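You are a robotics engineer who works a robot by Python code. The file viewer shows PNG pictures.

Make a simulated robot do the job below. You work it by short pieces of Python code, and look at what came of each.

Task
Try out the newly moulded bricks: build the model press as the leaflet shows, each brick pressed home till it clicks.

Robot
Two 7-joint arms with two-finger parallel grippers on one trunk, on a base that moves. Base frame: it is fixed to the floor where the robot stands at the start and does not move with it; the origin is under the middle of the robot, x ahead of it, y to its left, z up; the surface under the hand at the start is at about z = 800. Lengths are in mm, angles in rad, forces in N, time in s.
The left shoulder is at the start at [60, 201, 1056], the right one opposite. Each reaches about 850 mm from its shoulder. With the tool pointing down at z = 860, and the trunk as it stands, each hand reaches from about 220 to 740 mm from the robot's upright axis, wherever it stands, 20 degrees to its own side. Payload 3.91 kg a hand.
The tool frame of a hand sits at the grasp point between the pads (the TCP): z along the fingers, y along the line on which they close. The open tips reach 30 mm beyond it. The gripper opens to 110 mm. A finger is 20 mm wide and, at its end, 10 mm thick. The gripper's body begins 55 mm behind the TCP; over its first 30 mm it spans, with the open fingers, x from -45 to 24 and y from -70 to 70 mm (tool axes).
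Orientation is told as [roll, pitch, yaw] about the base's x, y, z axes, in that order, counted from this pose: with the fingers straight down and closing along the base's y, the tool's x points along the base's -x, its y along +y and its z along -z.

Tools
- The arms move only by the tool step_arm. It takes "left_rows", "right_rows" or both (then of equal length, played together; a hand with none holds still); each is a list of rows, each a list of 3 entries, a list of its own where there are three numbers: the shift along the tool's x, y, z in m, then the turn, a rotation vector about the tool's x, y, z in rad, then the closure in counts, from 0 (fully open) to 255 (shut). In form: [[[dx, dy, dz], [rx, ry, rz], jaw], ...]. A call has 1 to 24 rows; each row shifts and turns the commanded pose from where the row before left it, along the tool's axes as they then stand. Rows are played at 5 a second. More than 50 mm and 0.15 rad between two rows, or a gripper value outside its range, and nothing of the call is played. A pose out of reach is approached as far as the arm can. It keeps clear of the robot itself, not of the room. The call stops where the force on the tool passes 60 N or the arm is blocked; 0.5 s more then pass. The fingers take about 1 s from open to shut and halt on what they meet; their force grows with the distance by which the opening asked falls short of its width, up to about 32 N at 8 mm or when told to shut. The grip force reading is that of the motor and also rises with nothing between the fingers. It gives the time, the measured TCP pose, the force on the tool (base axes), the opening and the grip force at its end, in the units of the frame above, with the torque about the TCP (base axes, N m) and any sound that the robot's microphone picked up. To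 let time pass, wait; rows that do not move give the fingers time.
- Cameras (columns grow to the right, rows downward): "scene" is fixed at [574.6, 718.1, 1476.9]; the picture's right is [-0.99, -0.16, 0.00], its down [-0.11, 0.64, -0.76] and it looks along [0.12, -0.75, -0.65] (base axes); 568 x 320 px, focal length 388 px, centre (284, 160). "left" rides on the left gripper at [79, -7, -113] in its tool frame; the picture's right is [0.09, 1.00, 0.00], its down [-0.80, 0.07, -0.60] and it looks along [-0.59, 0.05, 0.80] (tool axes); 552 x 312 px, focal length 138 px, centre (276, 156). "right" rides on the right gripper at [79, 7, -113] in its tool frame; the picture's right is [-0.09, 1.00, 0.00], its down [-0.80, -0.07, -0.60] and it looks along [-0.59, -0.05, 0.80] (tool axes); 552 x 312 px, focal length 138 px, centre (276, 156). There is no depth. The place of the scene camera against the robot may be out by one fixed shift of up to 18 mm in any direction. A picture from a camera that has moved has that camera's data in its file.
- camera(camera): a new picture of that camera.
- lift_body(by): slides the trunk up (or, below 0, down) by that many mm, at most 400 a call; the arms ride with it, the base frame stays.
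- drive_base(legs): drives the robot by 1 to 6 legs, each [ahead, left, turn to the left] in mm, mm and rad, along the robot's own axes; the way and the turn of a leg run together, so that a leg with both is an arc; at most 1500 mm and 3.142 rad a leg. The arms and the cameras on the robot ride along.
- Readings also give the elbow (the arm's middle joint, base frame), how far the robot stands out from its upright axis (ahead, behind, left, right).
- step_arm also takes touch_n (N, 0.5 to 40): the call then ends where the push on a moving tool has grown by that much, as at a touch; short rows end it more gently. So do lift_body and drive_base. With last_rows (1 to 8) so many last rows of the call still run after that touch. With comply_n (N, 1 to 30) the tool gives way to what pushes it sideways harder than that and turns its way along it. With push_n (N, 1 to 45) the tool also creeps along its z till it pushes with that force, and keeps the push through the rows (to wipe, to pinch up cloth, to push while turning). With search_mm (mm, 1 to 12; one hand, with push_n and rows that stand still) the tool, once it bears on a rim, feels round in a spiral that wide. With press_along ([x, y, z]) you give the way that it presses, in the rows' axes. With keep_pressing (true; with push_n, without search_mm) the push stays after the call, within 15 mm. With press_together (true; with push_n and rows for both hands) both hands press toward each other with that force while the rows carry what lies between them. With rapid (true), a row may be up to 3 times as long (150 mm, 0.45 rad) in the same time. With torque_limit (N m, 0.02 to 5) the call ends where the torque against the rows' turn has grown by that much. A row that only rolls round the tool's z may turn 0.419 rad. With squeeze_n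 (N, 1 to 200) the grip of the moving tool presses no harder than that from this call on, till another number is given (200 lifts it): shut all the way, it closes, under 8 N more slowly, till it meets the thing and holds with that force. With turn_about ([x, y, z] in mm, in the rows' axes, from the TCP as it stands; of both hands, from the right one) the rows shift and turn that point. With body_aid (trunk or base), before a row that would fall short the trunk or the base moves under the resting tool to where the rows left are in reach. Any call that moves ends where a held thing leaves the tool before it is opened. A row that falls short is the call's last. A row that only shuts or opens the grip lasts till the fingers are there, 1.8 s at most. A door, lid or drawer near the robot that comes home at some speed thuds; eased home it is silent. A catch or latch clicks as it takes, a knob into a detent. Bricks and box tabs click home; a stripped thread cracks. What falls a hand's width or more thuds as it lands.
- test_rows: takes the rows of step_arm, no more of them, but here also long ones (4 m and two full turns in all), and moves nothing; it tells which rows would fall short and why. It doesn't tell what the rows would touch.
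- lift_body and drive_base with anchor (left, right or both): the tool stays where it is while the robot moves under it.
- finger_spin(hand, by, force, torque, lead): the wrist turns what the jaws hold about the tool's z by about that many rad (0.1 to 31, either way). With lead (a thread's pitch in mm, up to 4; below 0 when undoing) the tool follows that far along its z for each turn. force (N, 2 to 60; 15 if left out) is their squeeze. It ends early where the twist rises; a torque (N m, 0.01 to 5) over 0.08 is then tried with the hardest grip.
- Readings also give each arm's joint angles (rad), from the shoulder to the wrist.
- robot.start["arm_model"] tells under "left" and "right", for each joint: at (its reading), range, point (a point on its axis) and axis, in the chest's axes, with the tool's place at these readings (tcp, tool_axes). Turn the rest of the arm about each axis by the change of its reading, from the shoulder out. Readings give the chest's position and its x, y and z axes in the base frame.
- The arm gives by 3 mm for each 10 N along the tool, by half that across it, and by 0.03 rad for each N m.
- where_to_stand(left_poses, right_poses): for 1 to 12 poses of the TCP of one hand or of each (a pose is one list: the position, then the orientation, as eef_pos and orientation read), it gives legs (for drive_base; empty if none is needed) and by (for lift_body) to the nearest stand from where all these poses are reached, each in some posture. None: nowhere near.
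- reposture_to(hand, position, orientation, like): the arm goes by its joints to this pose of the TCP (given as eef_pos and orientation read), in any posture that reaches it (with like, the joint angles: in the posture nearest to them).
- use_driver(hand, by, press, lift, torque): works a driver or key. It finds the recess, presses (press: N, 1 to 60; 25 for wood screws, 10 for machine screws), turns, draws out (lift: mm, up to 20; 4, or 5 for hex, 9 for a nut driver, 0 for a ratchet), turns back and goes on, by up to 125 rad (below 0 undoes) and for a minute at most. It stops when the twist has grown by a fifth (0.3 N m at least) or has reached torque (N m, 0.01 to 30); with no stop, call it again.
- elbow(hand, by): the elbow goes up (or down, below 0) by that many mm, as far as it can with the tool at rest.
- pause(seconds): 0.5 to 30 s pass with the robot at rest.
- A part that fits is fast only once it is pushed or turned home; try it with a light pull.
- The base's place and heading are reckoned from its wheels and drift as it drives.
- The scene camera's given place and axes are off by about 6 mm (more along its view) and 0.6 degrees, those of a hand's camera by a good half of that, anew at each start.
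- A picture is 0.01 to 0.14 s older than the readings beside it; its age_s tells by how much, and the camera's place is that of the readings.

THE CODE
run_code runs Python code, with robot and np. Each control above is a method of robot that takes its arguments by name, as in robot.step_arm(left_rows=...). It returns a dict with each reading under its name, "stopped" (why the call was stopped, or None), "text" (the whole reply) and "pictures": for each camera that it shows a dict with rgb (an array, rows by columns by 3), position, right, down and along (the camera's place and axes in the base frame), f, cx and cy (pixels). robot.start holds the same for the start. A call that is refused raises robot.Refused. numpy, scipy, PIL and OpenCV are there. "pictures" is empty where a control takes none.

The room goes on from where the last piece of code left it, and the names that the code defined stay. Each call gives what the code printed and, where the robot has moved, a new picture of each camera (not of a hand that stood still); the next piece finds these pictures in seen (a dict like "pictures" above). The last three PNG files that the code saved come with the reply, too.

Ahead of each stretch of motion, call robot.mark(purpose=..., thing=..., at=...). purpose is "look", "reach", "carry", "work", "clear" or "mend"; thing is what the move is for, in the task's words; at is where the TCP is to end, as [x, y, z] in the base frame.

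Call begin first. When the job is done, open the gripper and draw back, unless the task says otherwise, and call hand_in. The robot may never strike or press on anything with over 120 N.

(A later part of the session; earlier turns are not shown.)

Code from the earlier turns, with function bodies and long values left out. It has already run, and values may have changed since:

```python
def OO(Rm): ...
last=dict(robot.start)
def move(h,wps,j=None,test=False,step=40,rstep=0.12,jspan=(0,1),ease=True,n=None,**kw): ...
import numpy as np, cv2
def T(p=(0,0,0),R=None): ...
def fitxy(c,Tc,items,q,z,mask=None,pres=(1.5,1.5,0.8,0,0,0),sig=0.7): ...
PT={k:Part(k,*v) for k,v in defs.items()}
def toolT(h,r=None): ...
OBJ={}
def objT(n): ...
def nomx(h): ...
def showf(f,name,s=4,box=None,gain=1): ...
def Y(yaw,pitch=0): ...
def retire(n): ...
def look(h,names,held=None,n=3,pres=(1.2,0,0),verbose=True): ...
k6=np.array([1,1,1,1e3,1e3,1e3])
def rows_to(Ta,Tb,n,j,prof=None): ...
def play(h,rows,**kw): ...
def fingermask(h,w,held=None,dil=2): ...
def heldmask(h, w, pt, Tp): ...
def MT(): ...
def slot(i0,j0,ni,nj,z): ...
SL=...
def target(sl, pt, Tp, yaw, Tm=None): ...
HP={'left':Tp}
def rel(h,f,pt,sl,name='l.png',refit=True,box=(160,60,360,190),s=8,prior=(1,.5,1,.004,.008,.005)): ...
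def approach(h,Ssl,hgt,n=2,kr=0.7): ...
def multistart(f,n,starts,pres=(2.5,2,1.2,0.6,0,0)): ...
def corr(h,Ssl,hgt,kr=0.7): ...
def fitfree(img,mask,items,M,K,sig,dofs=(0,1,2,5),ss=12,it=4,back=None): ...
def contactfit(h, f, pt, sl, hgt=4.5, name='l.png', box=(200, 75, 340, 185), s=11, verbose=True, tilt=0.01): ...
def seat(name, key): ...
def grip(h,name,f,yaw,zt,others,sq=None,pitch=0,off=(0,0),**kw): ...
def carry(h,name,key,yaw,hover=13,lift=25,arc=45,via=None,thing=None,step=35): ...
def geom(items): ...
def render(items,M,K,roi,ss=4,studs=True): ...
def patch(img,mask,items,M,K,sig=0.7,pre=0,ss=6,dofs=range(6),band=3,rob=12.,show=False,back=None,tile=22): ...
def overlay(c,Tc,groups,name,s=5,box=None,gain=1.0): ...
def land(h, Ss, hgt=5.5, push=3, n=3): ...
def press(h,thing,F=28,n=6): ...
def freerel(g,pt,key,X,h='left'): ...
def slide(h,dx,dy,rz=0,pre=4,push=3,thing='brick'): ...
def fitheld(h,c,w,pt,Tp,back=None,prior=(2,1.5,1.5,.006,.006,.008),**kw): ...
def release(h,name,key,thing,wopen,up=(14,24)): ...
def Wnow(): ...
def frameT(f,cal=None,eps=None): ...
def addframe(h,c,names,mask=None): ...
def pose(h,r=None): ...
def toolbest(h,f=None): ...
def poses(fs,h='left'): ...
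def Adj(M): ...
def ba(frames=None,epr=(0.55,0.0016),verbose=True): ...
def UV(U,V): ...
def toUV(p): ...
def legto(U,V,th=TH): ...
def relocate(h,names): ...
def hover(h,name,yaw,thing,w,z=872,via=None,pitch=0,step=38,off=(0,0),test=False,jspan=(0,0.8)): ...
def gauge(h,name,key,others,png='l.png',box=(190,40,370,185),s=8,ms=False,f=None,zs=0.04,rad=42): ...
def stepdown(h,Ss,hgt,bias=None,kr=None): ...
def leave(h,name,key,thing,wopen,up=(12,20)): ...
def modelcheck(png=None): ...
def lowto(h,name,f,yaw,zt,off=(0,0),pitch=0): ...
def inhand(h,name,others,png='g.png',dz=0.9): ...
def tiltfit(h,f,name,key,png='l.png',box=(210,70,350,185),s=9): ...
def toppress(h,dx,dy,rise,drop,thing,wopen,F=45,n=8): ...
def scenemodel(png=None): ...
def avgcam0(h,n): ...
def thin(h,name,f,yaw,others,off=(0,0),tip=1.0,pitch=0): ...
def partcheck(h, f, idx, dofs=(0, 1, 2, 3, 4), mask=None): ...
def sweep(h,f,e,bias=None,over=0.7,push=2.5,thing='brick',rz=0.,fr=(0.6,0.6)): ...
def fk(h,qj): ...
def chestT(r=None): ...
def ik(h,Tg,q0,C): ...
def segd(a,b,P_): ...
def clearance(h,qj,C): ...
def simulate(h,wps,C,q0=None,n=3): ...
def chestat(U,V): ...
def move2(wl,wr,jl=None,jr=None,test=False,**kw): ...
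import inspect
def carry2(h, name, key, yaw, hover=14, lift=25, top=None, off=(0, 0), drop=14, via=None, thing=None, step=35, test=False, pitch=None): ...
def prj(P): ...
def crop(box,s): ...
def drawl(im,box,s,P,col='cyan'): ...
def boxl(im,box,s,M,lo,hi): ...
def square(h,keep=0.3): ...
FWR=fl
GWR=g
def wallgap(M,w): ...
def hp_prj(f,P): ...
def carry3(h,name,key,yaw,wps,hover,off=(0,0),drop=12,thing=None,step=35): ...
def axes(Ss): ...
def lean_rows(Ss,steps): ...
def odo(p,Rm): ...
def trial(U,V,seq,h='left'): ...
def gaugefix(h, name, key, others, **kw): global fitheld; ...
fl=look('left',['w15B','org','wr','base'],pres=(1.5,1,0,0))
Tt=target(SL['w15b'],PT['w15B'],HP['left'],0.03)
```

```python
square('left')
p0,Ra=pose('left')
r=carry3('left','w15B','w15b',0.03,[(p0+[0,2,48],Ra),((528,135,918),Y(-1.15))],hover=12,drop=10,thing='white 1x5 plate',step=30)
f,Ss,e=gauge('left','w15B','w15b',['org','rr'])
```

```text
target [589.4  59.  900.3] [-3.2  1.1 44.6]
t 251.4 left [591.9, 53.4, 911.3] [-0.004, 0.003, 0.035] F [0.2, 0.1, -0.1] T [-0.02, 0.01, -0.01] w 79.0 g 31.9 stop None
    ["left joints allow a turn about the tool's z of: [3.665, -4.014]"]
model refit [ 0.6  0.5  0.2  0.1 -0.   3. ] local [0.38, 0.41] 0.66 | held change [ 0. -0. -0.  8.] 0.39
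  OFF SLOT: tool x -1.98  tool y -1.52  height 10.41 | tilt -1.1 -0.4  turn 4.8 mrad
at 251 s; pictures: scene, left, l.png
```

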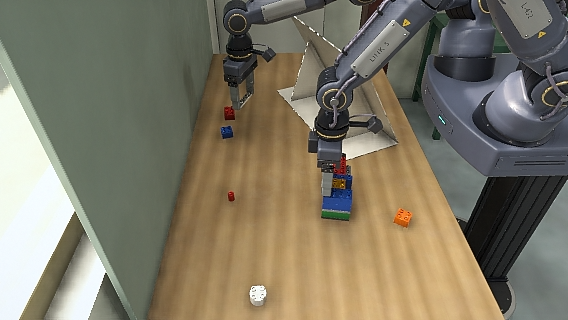

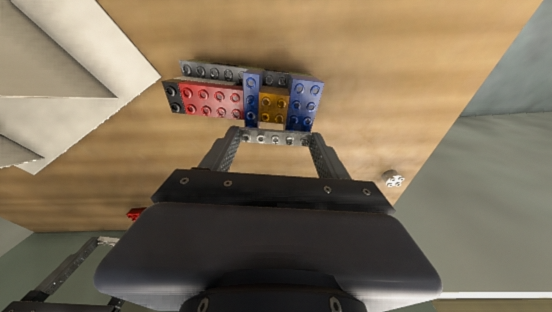

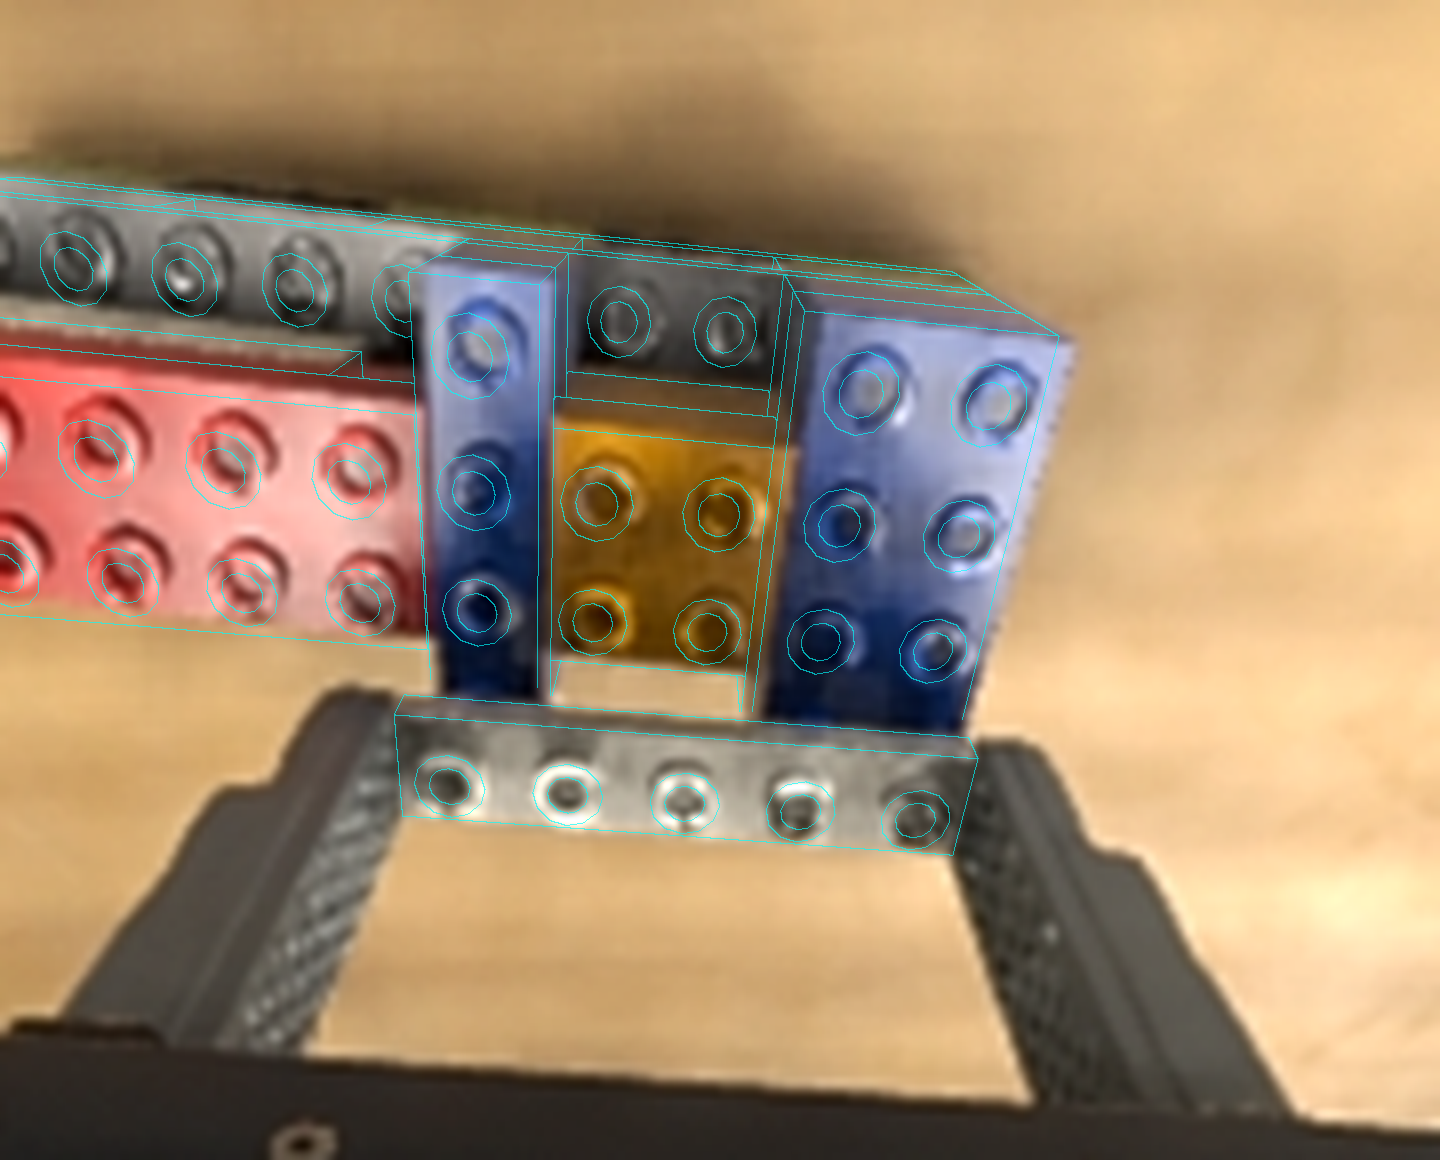

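```python
square('left')
f,Ss,e=gauge('left','w15B','w15b',['org','rr','sb'],ms=True,box=(160,50,350,170))
print(OBJ['base']['q'].round(3).tolist(),f['eps']*k6)
```

```text
model refit [  0.6   0.6   0.5   0.4   1.  -13.7] local [0.12, 0.03] 0.34 | held change [-0.   0.  -0.   7.3] 0.36
  OFF SLOT: tool x -2.42  tool y -2.39  height 9.82 | tilt 0.4 -1.0  turn 27.2 mrad
[565.653, 18.769, 1.612] [-1.2  0.4  0.7 -1.2 -1.5 -1.3]
at 251 s; pictures: l.png
```

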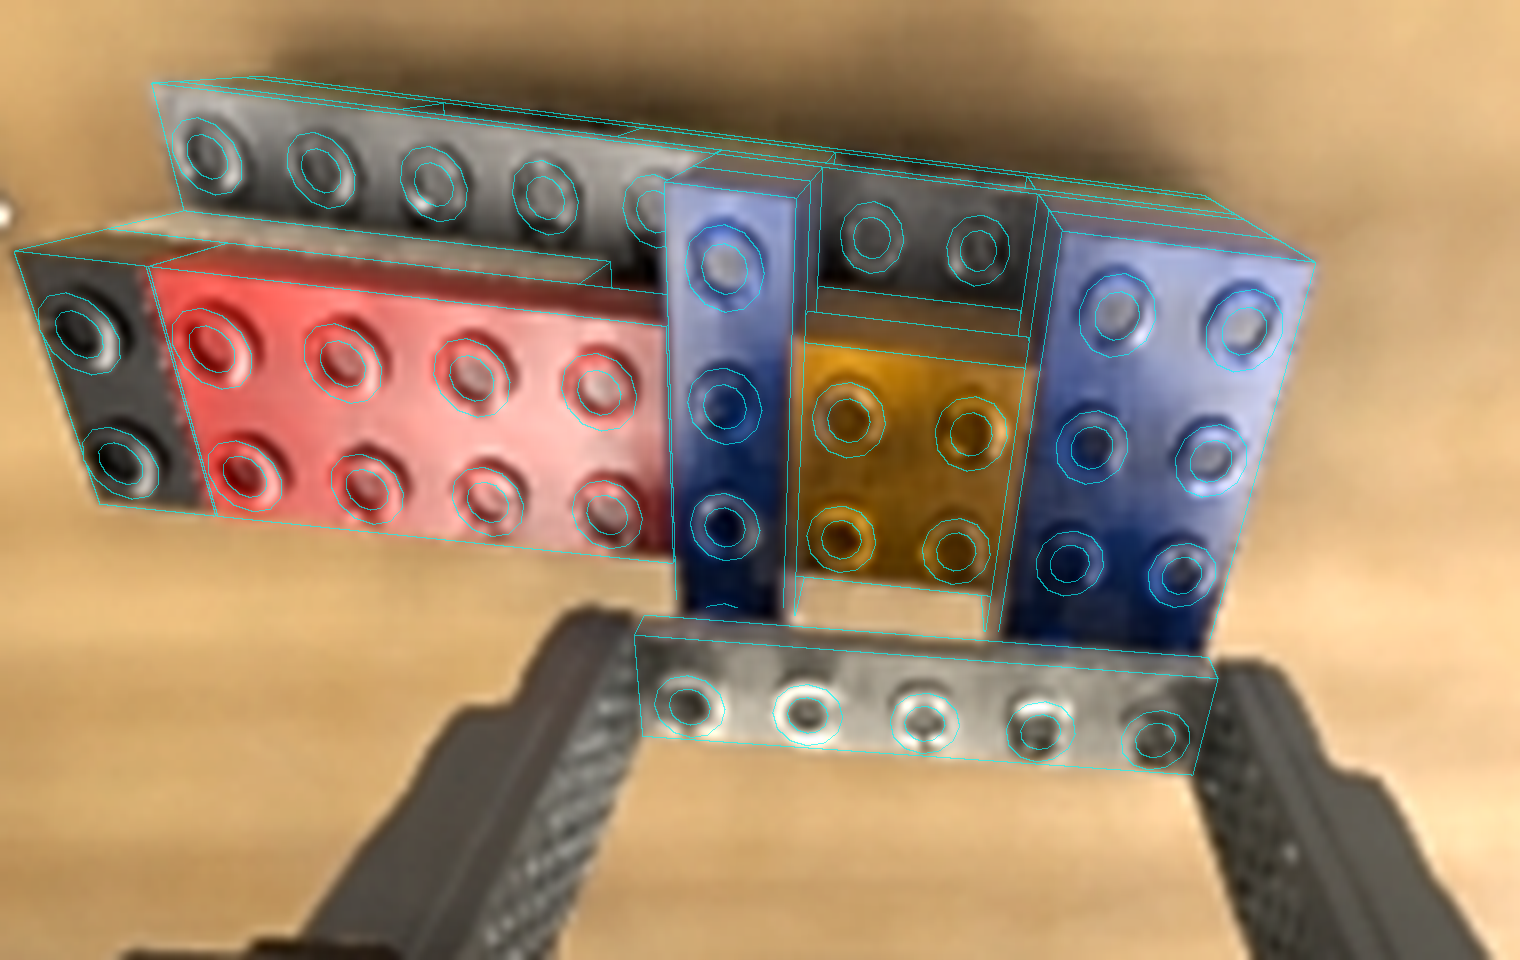

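```python
W_=frameT(f)@f['Mm']; retire('base'); OBJ['base']['q']=np.array([W_[0,3],W_[1,3],np.arctan2(W_[1,0],W_[0,0])]); print(OBJ['base']['q'].round(3).tolist())
f,Ss,e=gauge('left','w15B','w15b',['org','rr','sb'],ms=True,box=(160,50,350,170))
print(OBJ['base']['q'].round(3).tolist(),f['eps']*k6, HP['left'])
```

```text
[565.01, 19.442, 1.598]
model refit [ 0.1  0.1  0.2  1.  -0.   0.4] local [0.0, 0.04] 0.3 | held change [-0.   0.  -0.   1.4] 0.34
  OFF SLOT: tool x -2.48  tool y -2.43  height 9.52 | tilt -0.5 0.1  turn 29.8 mrad
[563.817, 20.823, 1.596] [ 0.  -0.4  0.6  0.2  0.2  0.1] [[-0.  -1.   0.   0.8]
 [-1.   0.  -0.   0.4]
 [ 0.  -0.  -1.  30.6]
 [ 0.   0.   0.   1. ]]
at 251 s; pictures: l.png
```

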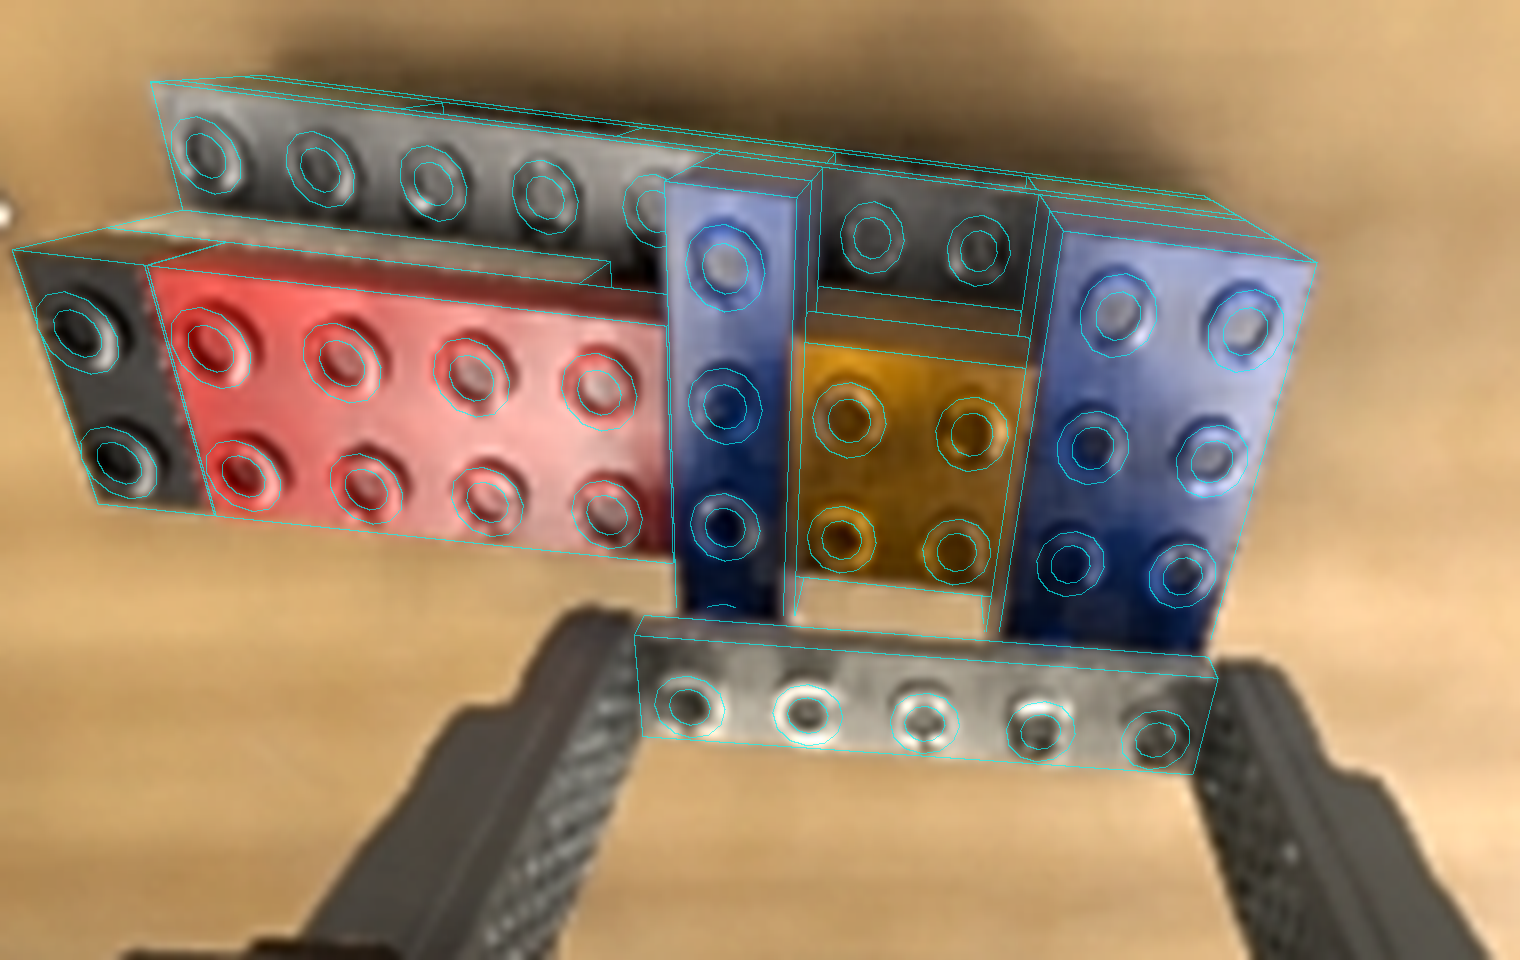

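```python
square('left',keep=0.6)
r=stepdown('left',Ss,7.3,bias=(-0.5,0))
f,Ss,e=gauge('left','w15B','w15b',['org','rr','sb'],png=None)
```

```text
t 252.2 left [591.4, 55.5, 908.7] [-0.003, -0.005, 0.01] F [-0.1, 0.3, 0.4] T [0.03, 0.0, -0.03] w 79.0 g 31.5 stop None
    ["left joints allow a turn about the tool's z of: [3.491, -4.014]"]
model refit [-0.2 -0.  -0.2  1.8 -0.6  0.7] local [-0.04, 0.03] 0.33 | held change [-0.  -0.   0.   2.8] 0.39
  OFF SLOT: tool x -1.26  tool y 0.18  height 8.14 | tilt 6.6 -0.8  turn 1.4 mrad
at 252 s; pictures: scene
```

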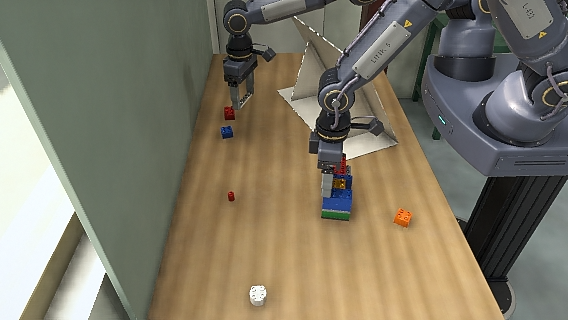

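```python
r=sweep('left',f,e,bias=(-0.3,0.15),thing='white 1x5 plate',over=0.5,fr=(0.5,0.7))
square('left',keep=0.6)
f,Ss,e=gauge('left','w15B','w15b',['org','rr','sb'],box=(210,90,340,170),s=11)
```

```text
t 254.3 left [590.1, 56.2, 903.9] [-0.003, -0.007, 0.012] F [0.1, -0.3, 2.6] T [-0.01, -0.01, 0.02] w 79.0 g 31.7 stop None
    ["left joints allow a turn about the tool's z of: [3.665, -4.014]"]
model refit [-0.  -0.2  0.2  1.5 -0.6 -3.8] local [-0.0, 0.02] 0.34 | held change [-0.  0.  0.  1.] 0.41
  OFF SLOT: tool x -0.32  tool y 0.21  height 2.55 | tilt 10.0 -0.1  turn 3.3 mrad
at 254 s; pictures: scene, left, l.png
```

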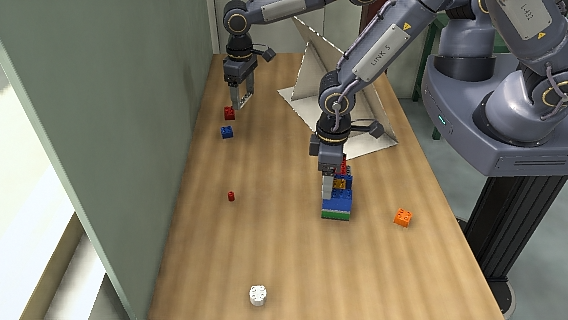

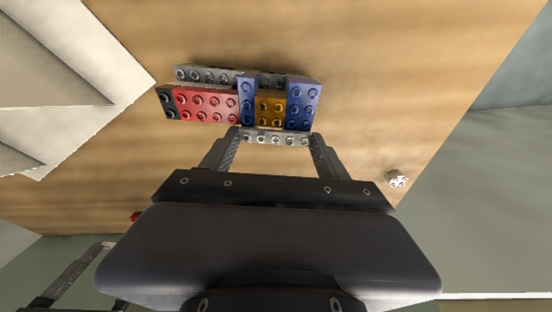

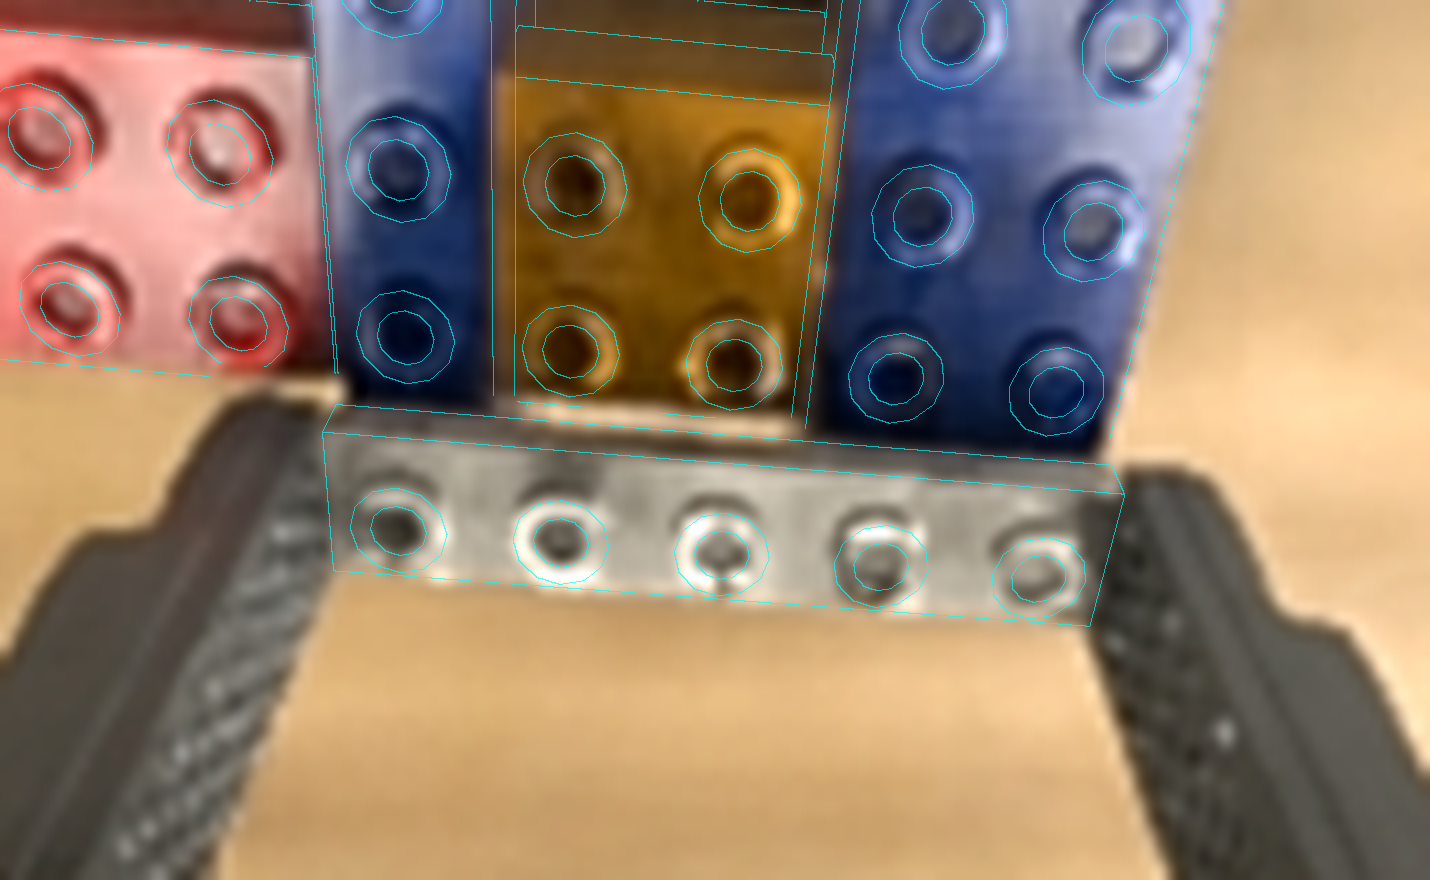

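```python
r=press('left','white 1x5 plate',22,6)
f,Ss,e=gauge('left','w15B','w15b',['org','rr','sb'],box=(210,90,340,170),s=11,zs=0.5)
```

```text
t 255.8 left [591.2, 56.3, 900.1] [-0.002, -0.004, 0.012] F [-3.1, -1.0, 22.6] T [-0.04, 0.16, 0.0] w 79.0 g 32.3 stop None
    ["left joints allow a turn about the tool's z of: [3.665, -4.014]", 'heard: click']
mean [-1.89, -0.84, 16.36]
model refit [ 0.2 -0.1  0.2  1.  -0.7 -4.7] local [-0.0, 0.03] 0.32 | held change [ 0.   0.1 -0.1 -1.8] 0.42
  OFF SLOT: tool x -0.52  tool y 0.22  height -0.90 | tilt 6.3 0.2  turn 2.9 mrad
at 256 s; pictures: scene, left, l.png
```

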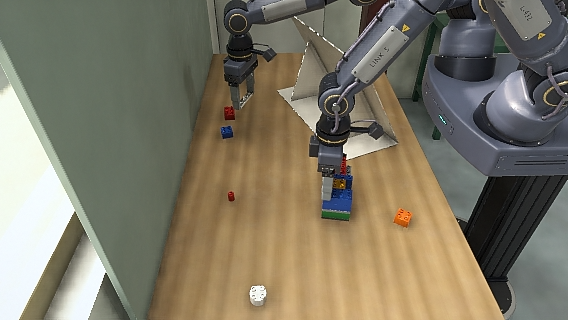

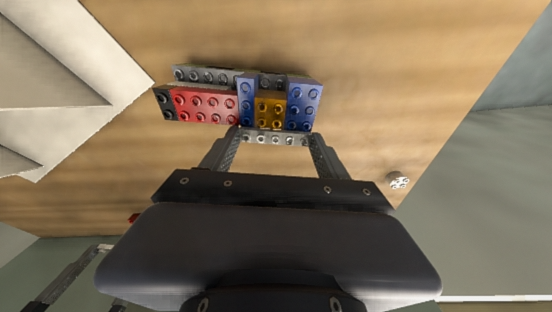

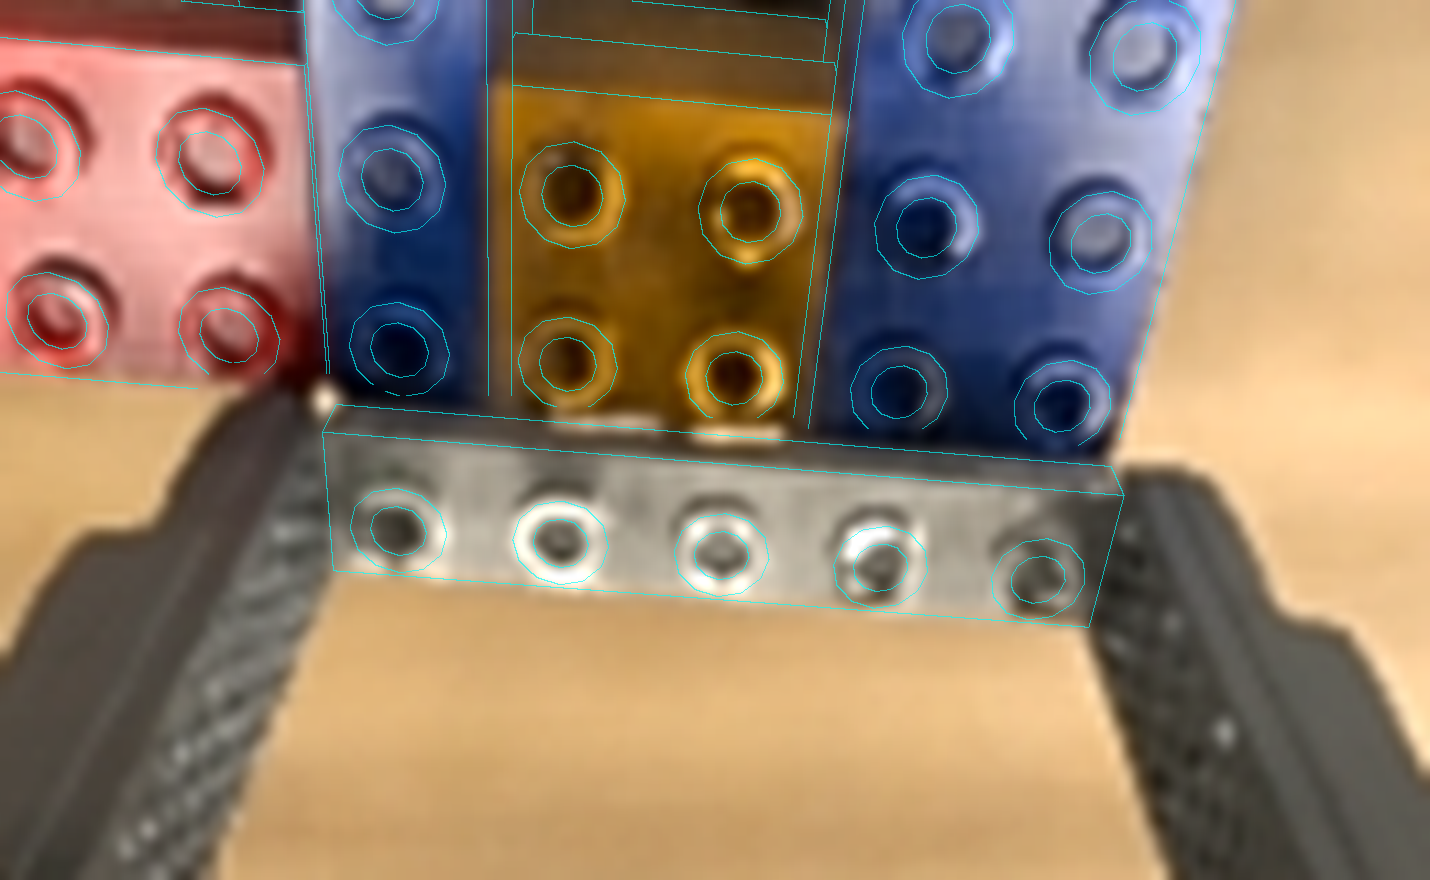

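```python
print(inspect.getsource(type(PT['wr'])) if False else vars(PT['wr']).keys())
print({k:v for k,v in vars(PT['wr']).items() if np.isscalar(v)})
print(OBJ['wr']['q'])
a=overlay(GWR['c'],frameT(GWR),[(OBJ['wr']['items'],objT('wr'))],'a.png',11,(395,5,495,85),1.1)
a=overlay(FWR['c'],frameT(FWR),[(OBJ['wr']['items'],objT('wr'))],'b.png',14,(372,10,452,78),1.1)
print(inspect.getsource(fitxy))
```

```text
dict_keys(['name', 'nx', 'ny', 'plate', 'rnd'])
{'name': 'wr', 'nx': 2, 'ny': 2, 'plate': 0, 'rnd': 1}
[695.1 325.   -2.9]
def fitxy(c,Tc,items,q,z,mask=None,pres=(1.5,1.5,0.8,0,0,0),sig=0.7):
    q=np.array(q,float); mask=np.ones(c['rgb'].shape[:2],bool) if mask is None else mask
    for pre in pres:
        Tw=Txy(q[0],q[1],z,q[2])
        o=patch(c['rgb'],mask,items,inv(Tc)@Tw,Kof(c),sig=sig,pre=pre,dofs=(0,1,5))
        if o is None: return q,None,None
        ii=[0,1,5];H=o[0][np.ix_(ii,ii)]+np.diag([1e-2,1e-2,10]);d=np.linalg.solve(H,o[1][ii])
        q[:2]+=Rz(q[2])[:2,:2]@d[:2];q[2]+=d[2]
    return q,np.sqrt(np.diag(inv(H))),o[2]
at 256 s; pictures: a.png, b.png
```

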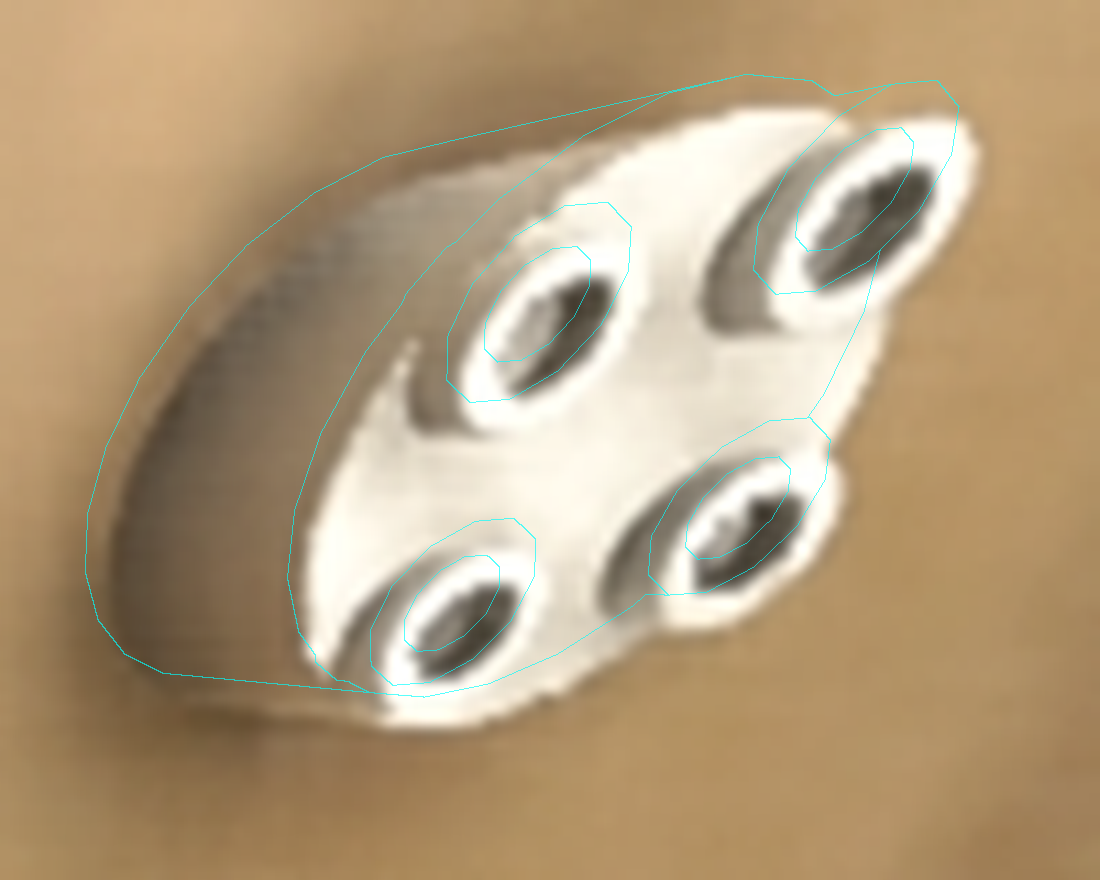

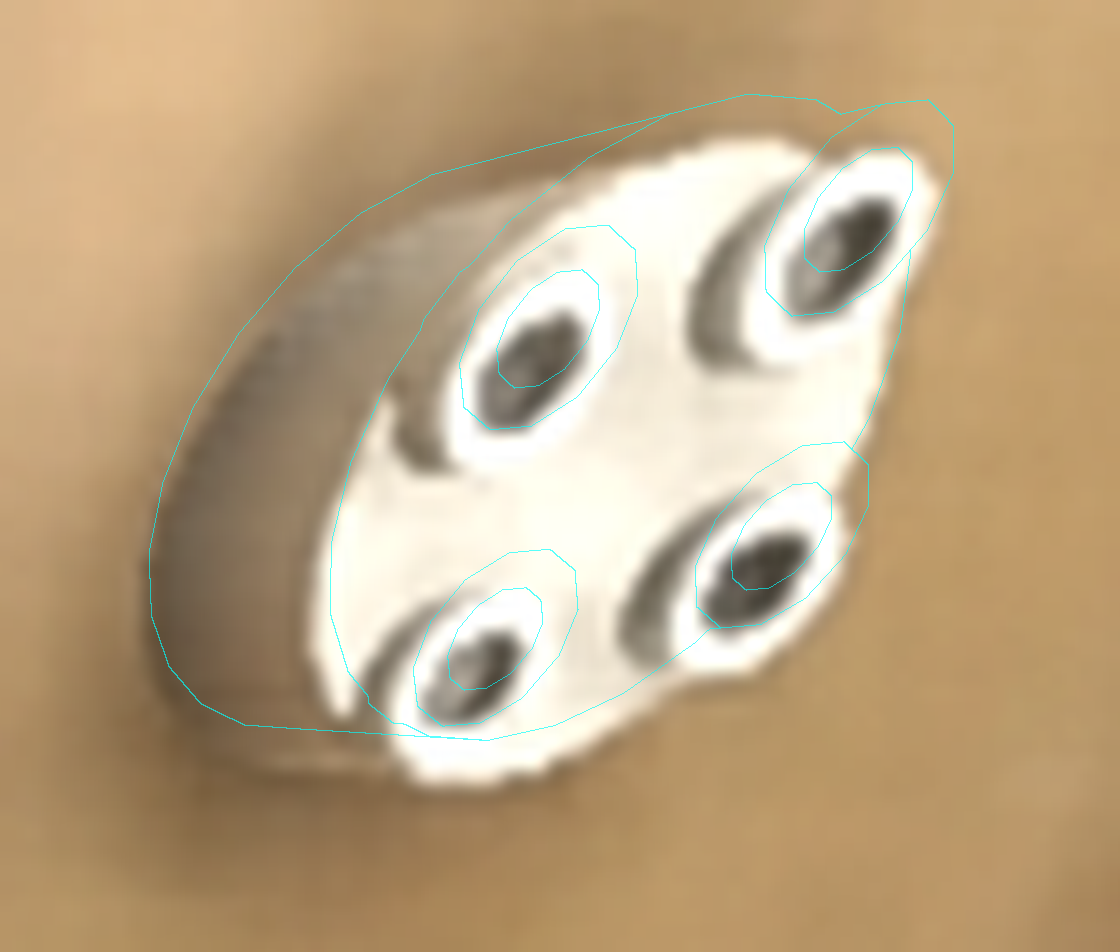

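```python
def caps(h,qj,C):
    M,pts=fk(h,qj); M=C@M; pw=(C@np.c_[pts,np.ones(7)].T).T[:,:3]; tp=lambda *p:(M@np.r_[p,1])[:3]
    return dict(upper=(pw[1],pw[3],65),fore=(pw[3],pw[5],55),wrist=(pw[5],tp(0,0,-110),55),body=(tp(-5,-40,-80),tp(-5,40,-80),38),cam=(tp(40,0,-135),tp(90,0,-125),30),fing=(tp(0,0,-50),tp(0,0,25),45))
def armgap(ql,qr,C):
    A=caps('left',ql,C);B=caps('right',qr,C); best=[]
    for ka,(a,b,r) in A.items():
        for kb,(c_,d,s) in B.items():
            P=c_+np.linspace(0,1,25)[:,None]*(d-c_); best.append((round(segd(a,b,P)-r-s),ka,kb))
    return sorted(best)[:2]
C=chestT(); p0,Ra=pose('left')
qL=simulate('left',[(p0+[0,0,28],Ra),((650,200,915),Y(0.15)),((695,325,868),Y(0.26)),((695,325,836),Y(0.26))],C,n=1)
qL2=simulate('left',[((695,325,870),Y(0.26)),((600,300,935),Y(0.2))],C,q0=qL,n=1)
qR=simulate('right',[((740,-50,945),Y(-0.1)),((600,45,935),Y(0.03)),((539,58,925),Y(0.03)),((539,58,901),Y(0.03))],C,n=1)
print(armgap(qL,qR,C),armgap(qL2,qR,C))
cur=toolT('left'); rows=[]
for M in (T(p0+[0,0,28],Ra),T((695,325,868),Y(0.26)),T((695,325,836),Y(0.26)),T((695,325,875),Y(0.26))): rows+=rows_to(cur,M,1,100); cur=M
print(robot.test_rows(left_rows=rows)['text'])
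```

```text
[589.  62. 928.] err 0.0 stand body 136, wall body 299, elbow [ 401.   54. 1383.] [-0.17, 0.78, -0.29, 1.74, -0.24, 0.64, -0.03]
[650. 200. 915.] err 0.0 stand upper 270, wall wrist 214, elbow [ 426.  115. 1320.] [0.12, 0.94, -0.26, 1.26, -0.17, 0.88, -0.21]
[695. 325. 868.] err 0.1 stand upper 244, wall wrist 145, elbow [ 451.  163. 1181.] [0.38, 1.32, -0.23, 0.47, -0.1, 1.22, -0.32]
[695. 325. 836.] err 0.0 stand upper 238, wall wrist 145, elbow [ 453.  164. 1154.] [0.4, 1.4, -0.23, 0.41, -0.1, 1.2, -0.33]
[695. 325. 870.] err 0.0 stand upper 245, wall wrist 145, elbow [ 451.  163. 1183.] [0.38, 1.32, -0.23, 0.47, -0.1, 1.22, -0.32]
[600. 300. 935.] err 0.0 stand upper 291, wall wrist 243, elbow [ 389.  160. 1323.] [0.32, 0.86, -0.25, 1.2, -0.15, 0.94, -0.39]
[740. -50. 945.] err 0.2 stand fore 99, wall body 168, elbow [ 487. -206. 1247.] [-0.64, 1.46, -0.64, 0.67, 0.35, 1.25, 0.65]
[600.  45. 935.] err 0.1 stand fore 114, wall body 292, elbow [ 400. -153. 1274.] [-0.96, 1.45, -0.58, 0.9, 0.37, 1.13, 0.75]
[539.  58. 925.] err 0.1 stand body 120, wall body 349, elbow [ 361. -143. 1289.] [-1.08, 1.43, -0.55, 1.04, 0.4, 1.04, 0.82]
[539.  58. 901.] err 0.0 stand fore 118, wall body 349, elbow [ 365. -138. 1275.] [-1.07, 1.48, -0.55, 1.03, 0.4, 1.0, 0.81]
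[(24, 'upper', 'fore'), (24, 'upper', 'wrist')] [(74, 'upper', 'fore'), (85, 'upper', 'upper')]
every row is in reach
at 256 s; pictures: scene
```

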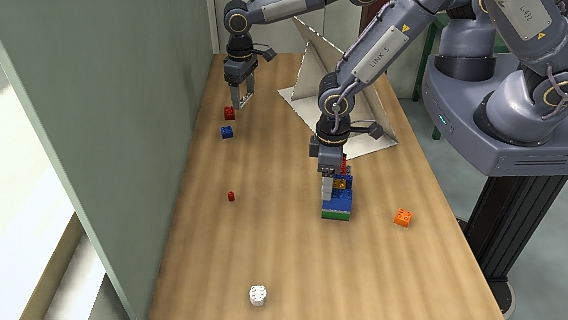

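```python
r=leave('left','w15B','w15b','white 1x5 plate',91,up=(10,16))
retire('wr')
r=hover('left','wr',0.26,'white round 2x2 brick',50,z=866,via=[((648,200,915),Y(0.15))],jspan=(0.1,0.9))
fl=look('left',['wr','rr','base'],pres=(2,1.5,1,0,0))
showf(fl,'l.png',10,(226,80,336,170))
scenemodel('s.png')
print({k:OBJ[k]['q'].round(3).tolist() for k in ['base','wr','rr']})
```

```text
t 257.2 left [590.3, 55.8, 927.7] [-0.002, -0.003, 0.012] F [-0.6, 1.2, 0.1] T [0.01, -0.01, -0.03] w 91.1 g 0.0 stop None
    ["left joints allow a turn about the tool's z of: [3.491, -4.014]"]
t 259.5 left [699.5, 320.2, 868.4] [-0.001, 0.002, 0.252] F [0.8, -0.8, -0.2] T [-0.02, 0.06, 0.02] w 50.0 g 0.1 stop None
    ["left joints allow a turn about the tool's z of: [2.793, -3.491]"]
cal [ 0.9  1.6  1.7  1.5  0.2 -1.6] [ 2.7 -1.3  2.3 -2.2  4.6 -6. ] TZ 799.36 drift [-1.4  0.4 -0.4 -0.6 -0.4  8.1] chi2 3.8 39.5
eps [ 0.4  0.6  0.8 -0.9  2.7 -1.2] {'wr': 0.45, 'rr': 0.29}
model in scene picture [566.215, 19.98, 1.597] moved [2.163, -0.361, 0.002] cost 0.64
{'base': [566.215, 19.98, 1.597], 'wr': [695.106, 324.079, -2.859], 'rr': [818.389, 76.461, -3.277]}
at 259 s; pictures: scene, left, l.png, s.png
```

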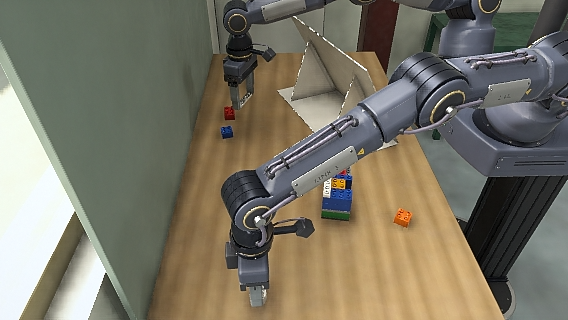

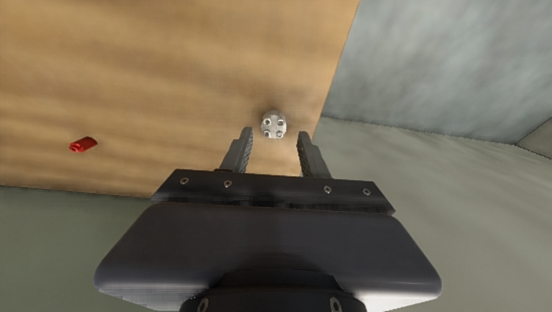

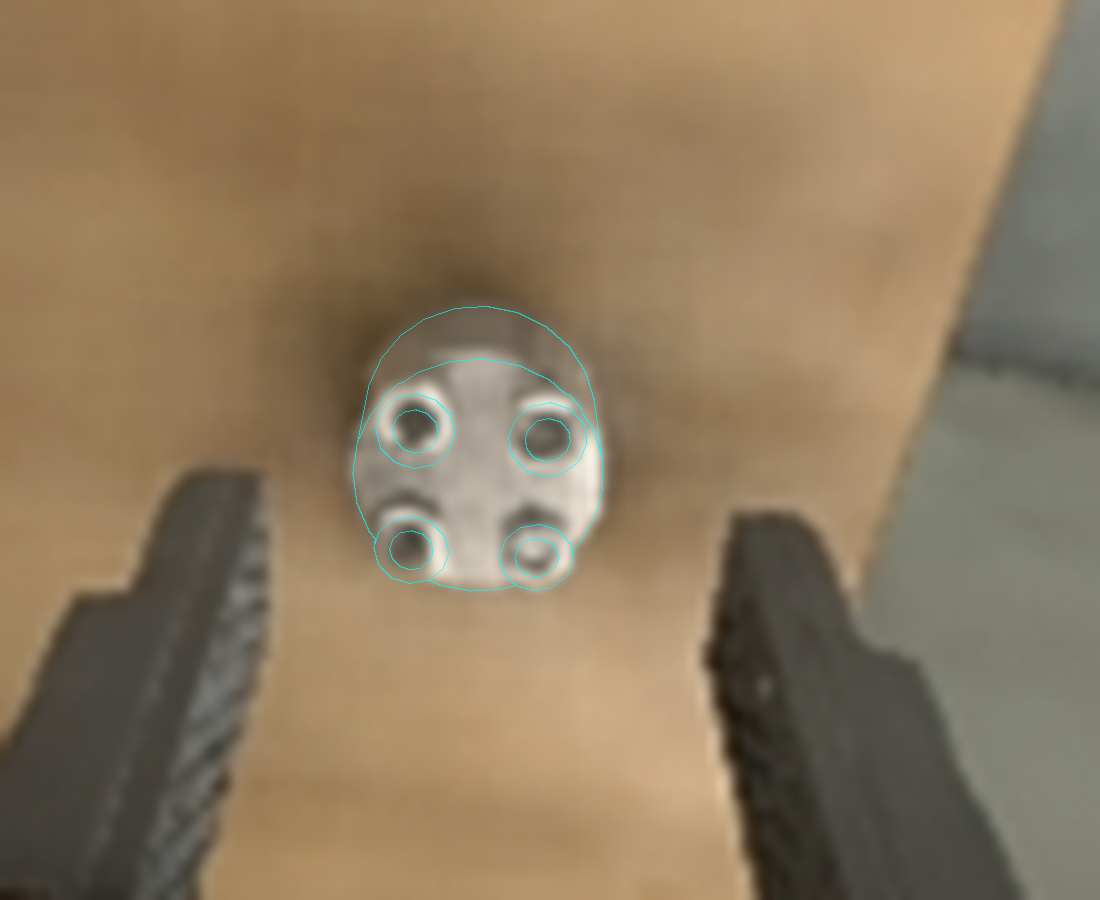

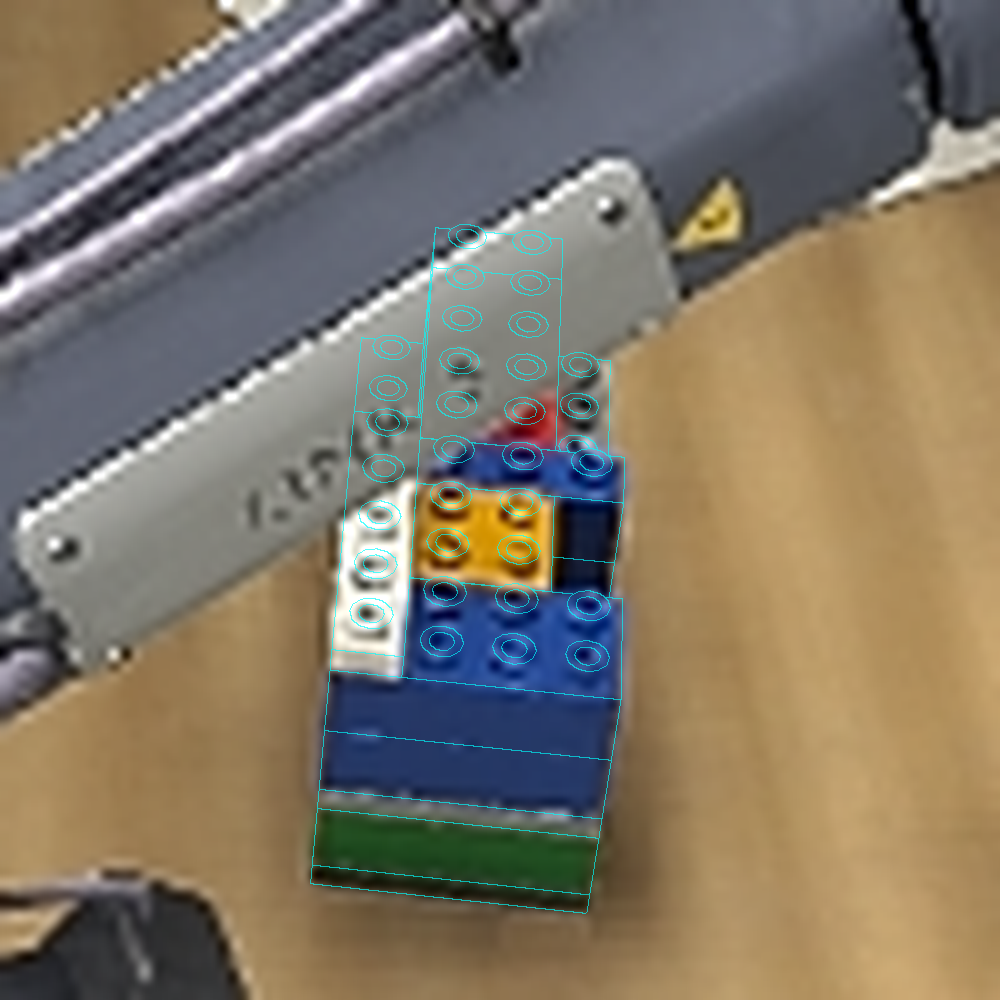

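```python
robot.mark(purpose='reach',thing='white round 2x2 brick',at=[695,324,838])
g=grip('left','wr',fl,OBJ['wr']['q'][2]+np.pi,39,['rr'])
assert 28<last['left_width']<33
p0,Ra=pose('left')
robot.mark(purpose='carry',thing='white round 2x2 brick',at=[600,300,935])
r=move('left',[(p0+[-4,-2,28],Ra),((600,300,935),Y(0.18))],step=35)
scenemodel('s.png')
```

```text
t 262.2 left [697.6, 316.1, 837.9] [0.001, 0.005, 0.269] F [-0.5, -0.2, -0.1] T [0.03, -0.01, -0.02] w 30.1 g 32.1 stop None
    ["left joints allow a turn about the tool's z of: [2.793, -3.491]"]
held wr in tool [-1.14, -1.13, 36.17] turn 0.059 cost 0.60 tool z 836.4 | free fit [-0.42, -1.14, 35.79] sd z 0.93
t 264.2 left [603.2, 295.4, 935.7] [0.001, -0.005, 0.174] F [0.5, 0.1, -0.1] T [0.06, -0.02, -0.02] w 30.1 g 32.2 stop None
    ["left joints allow a turn about the tool's z of: [2.967, -4.014]"]
model in scene picture [566.271, 20.163, 1.605] moved [0.047, 0.186, 0.008] cost 1.25
at 264 s; pictures: scene, left, g.png, s.png
```

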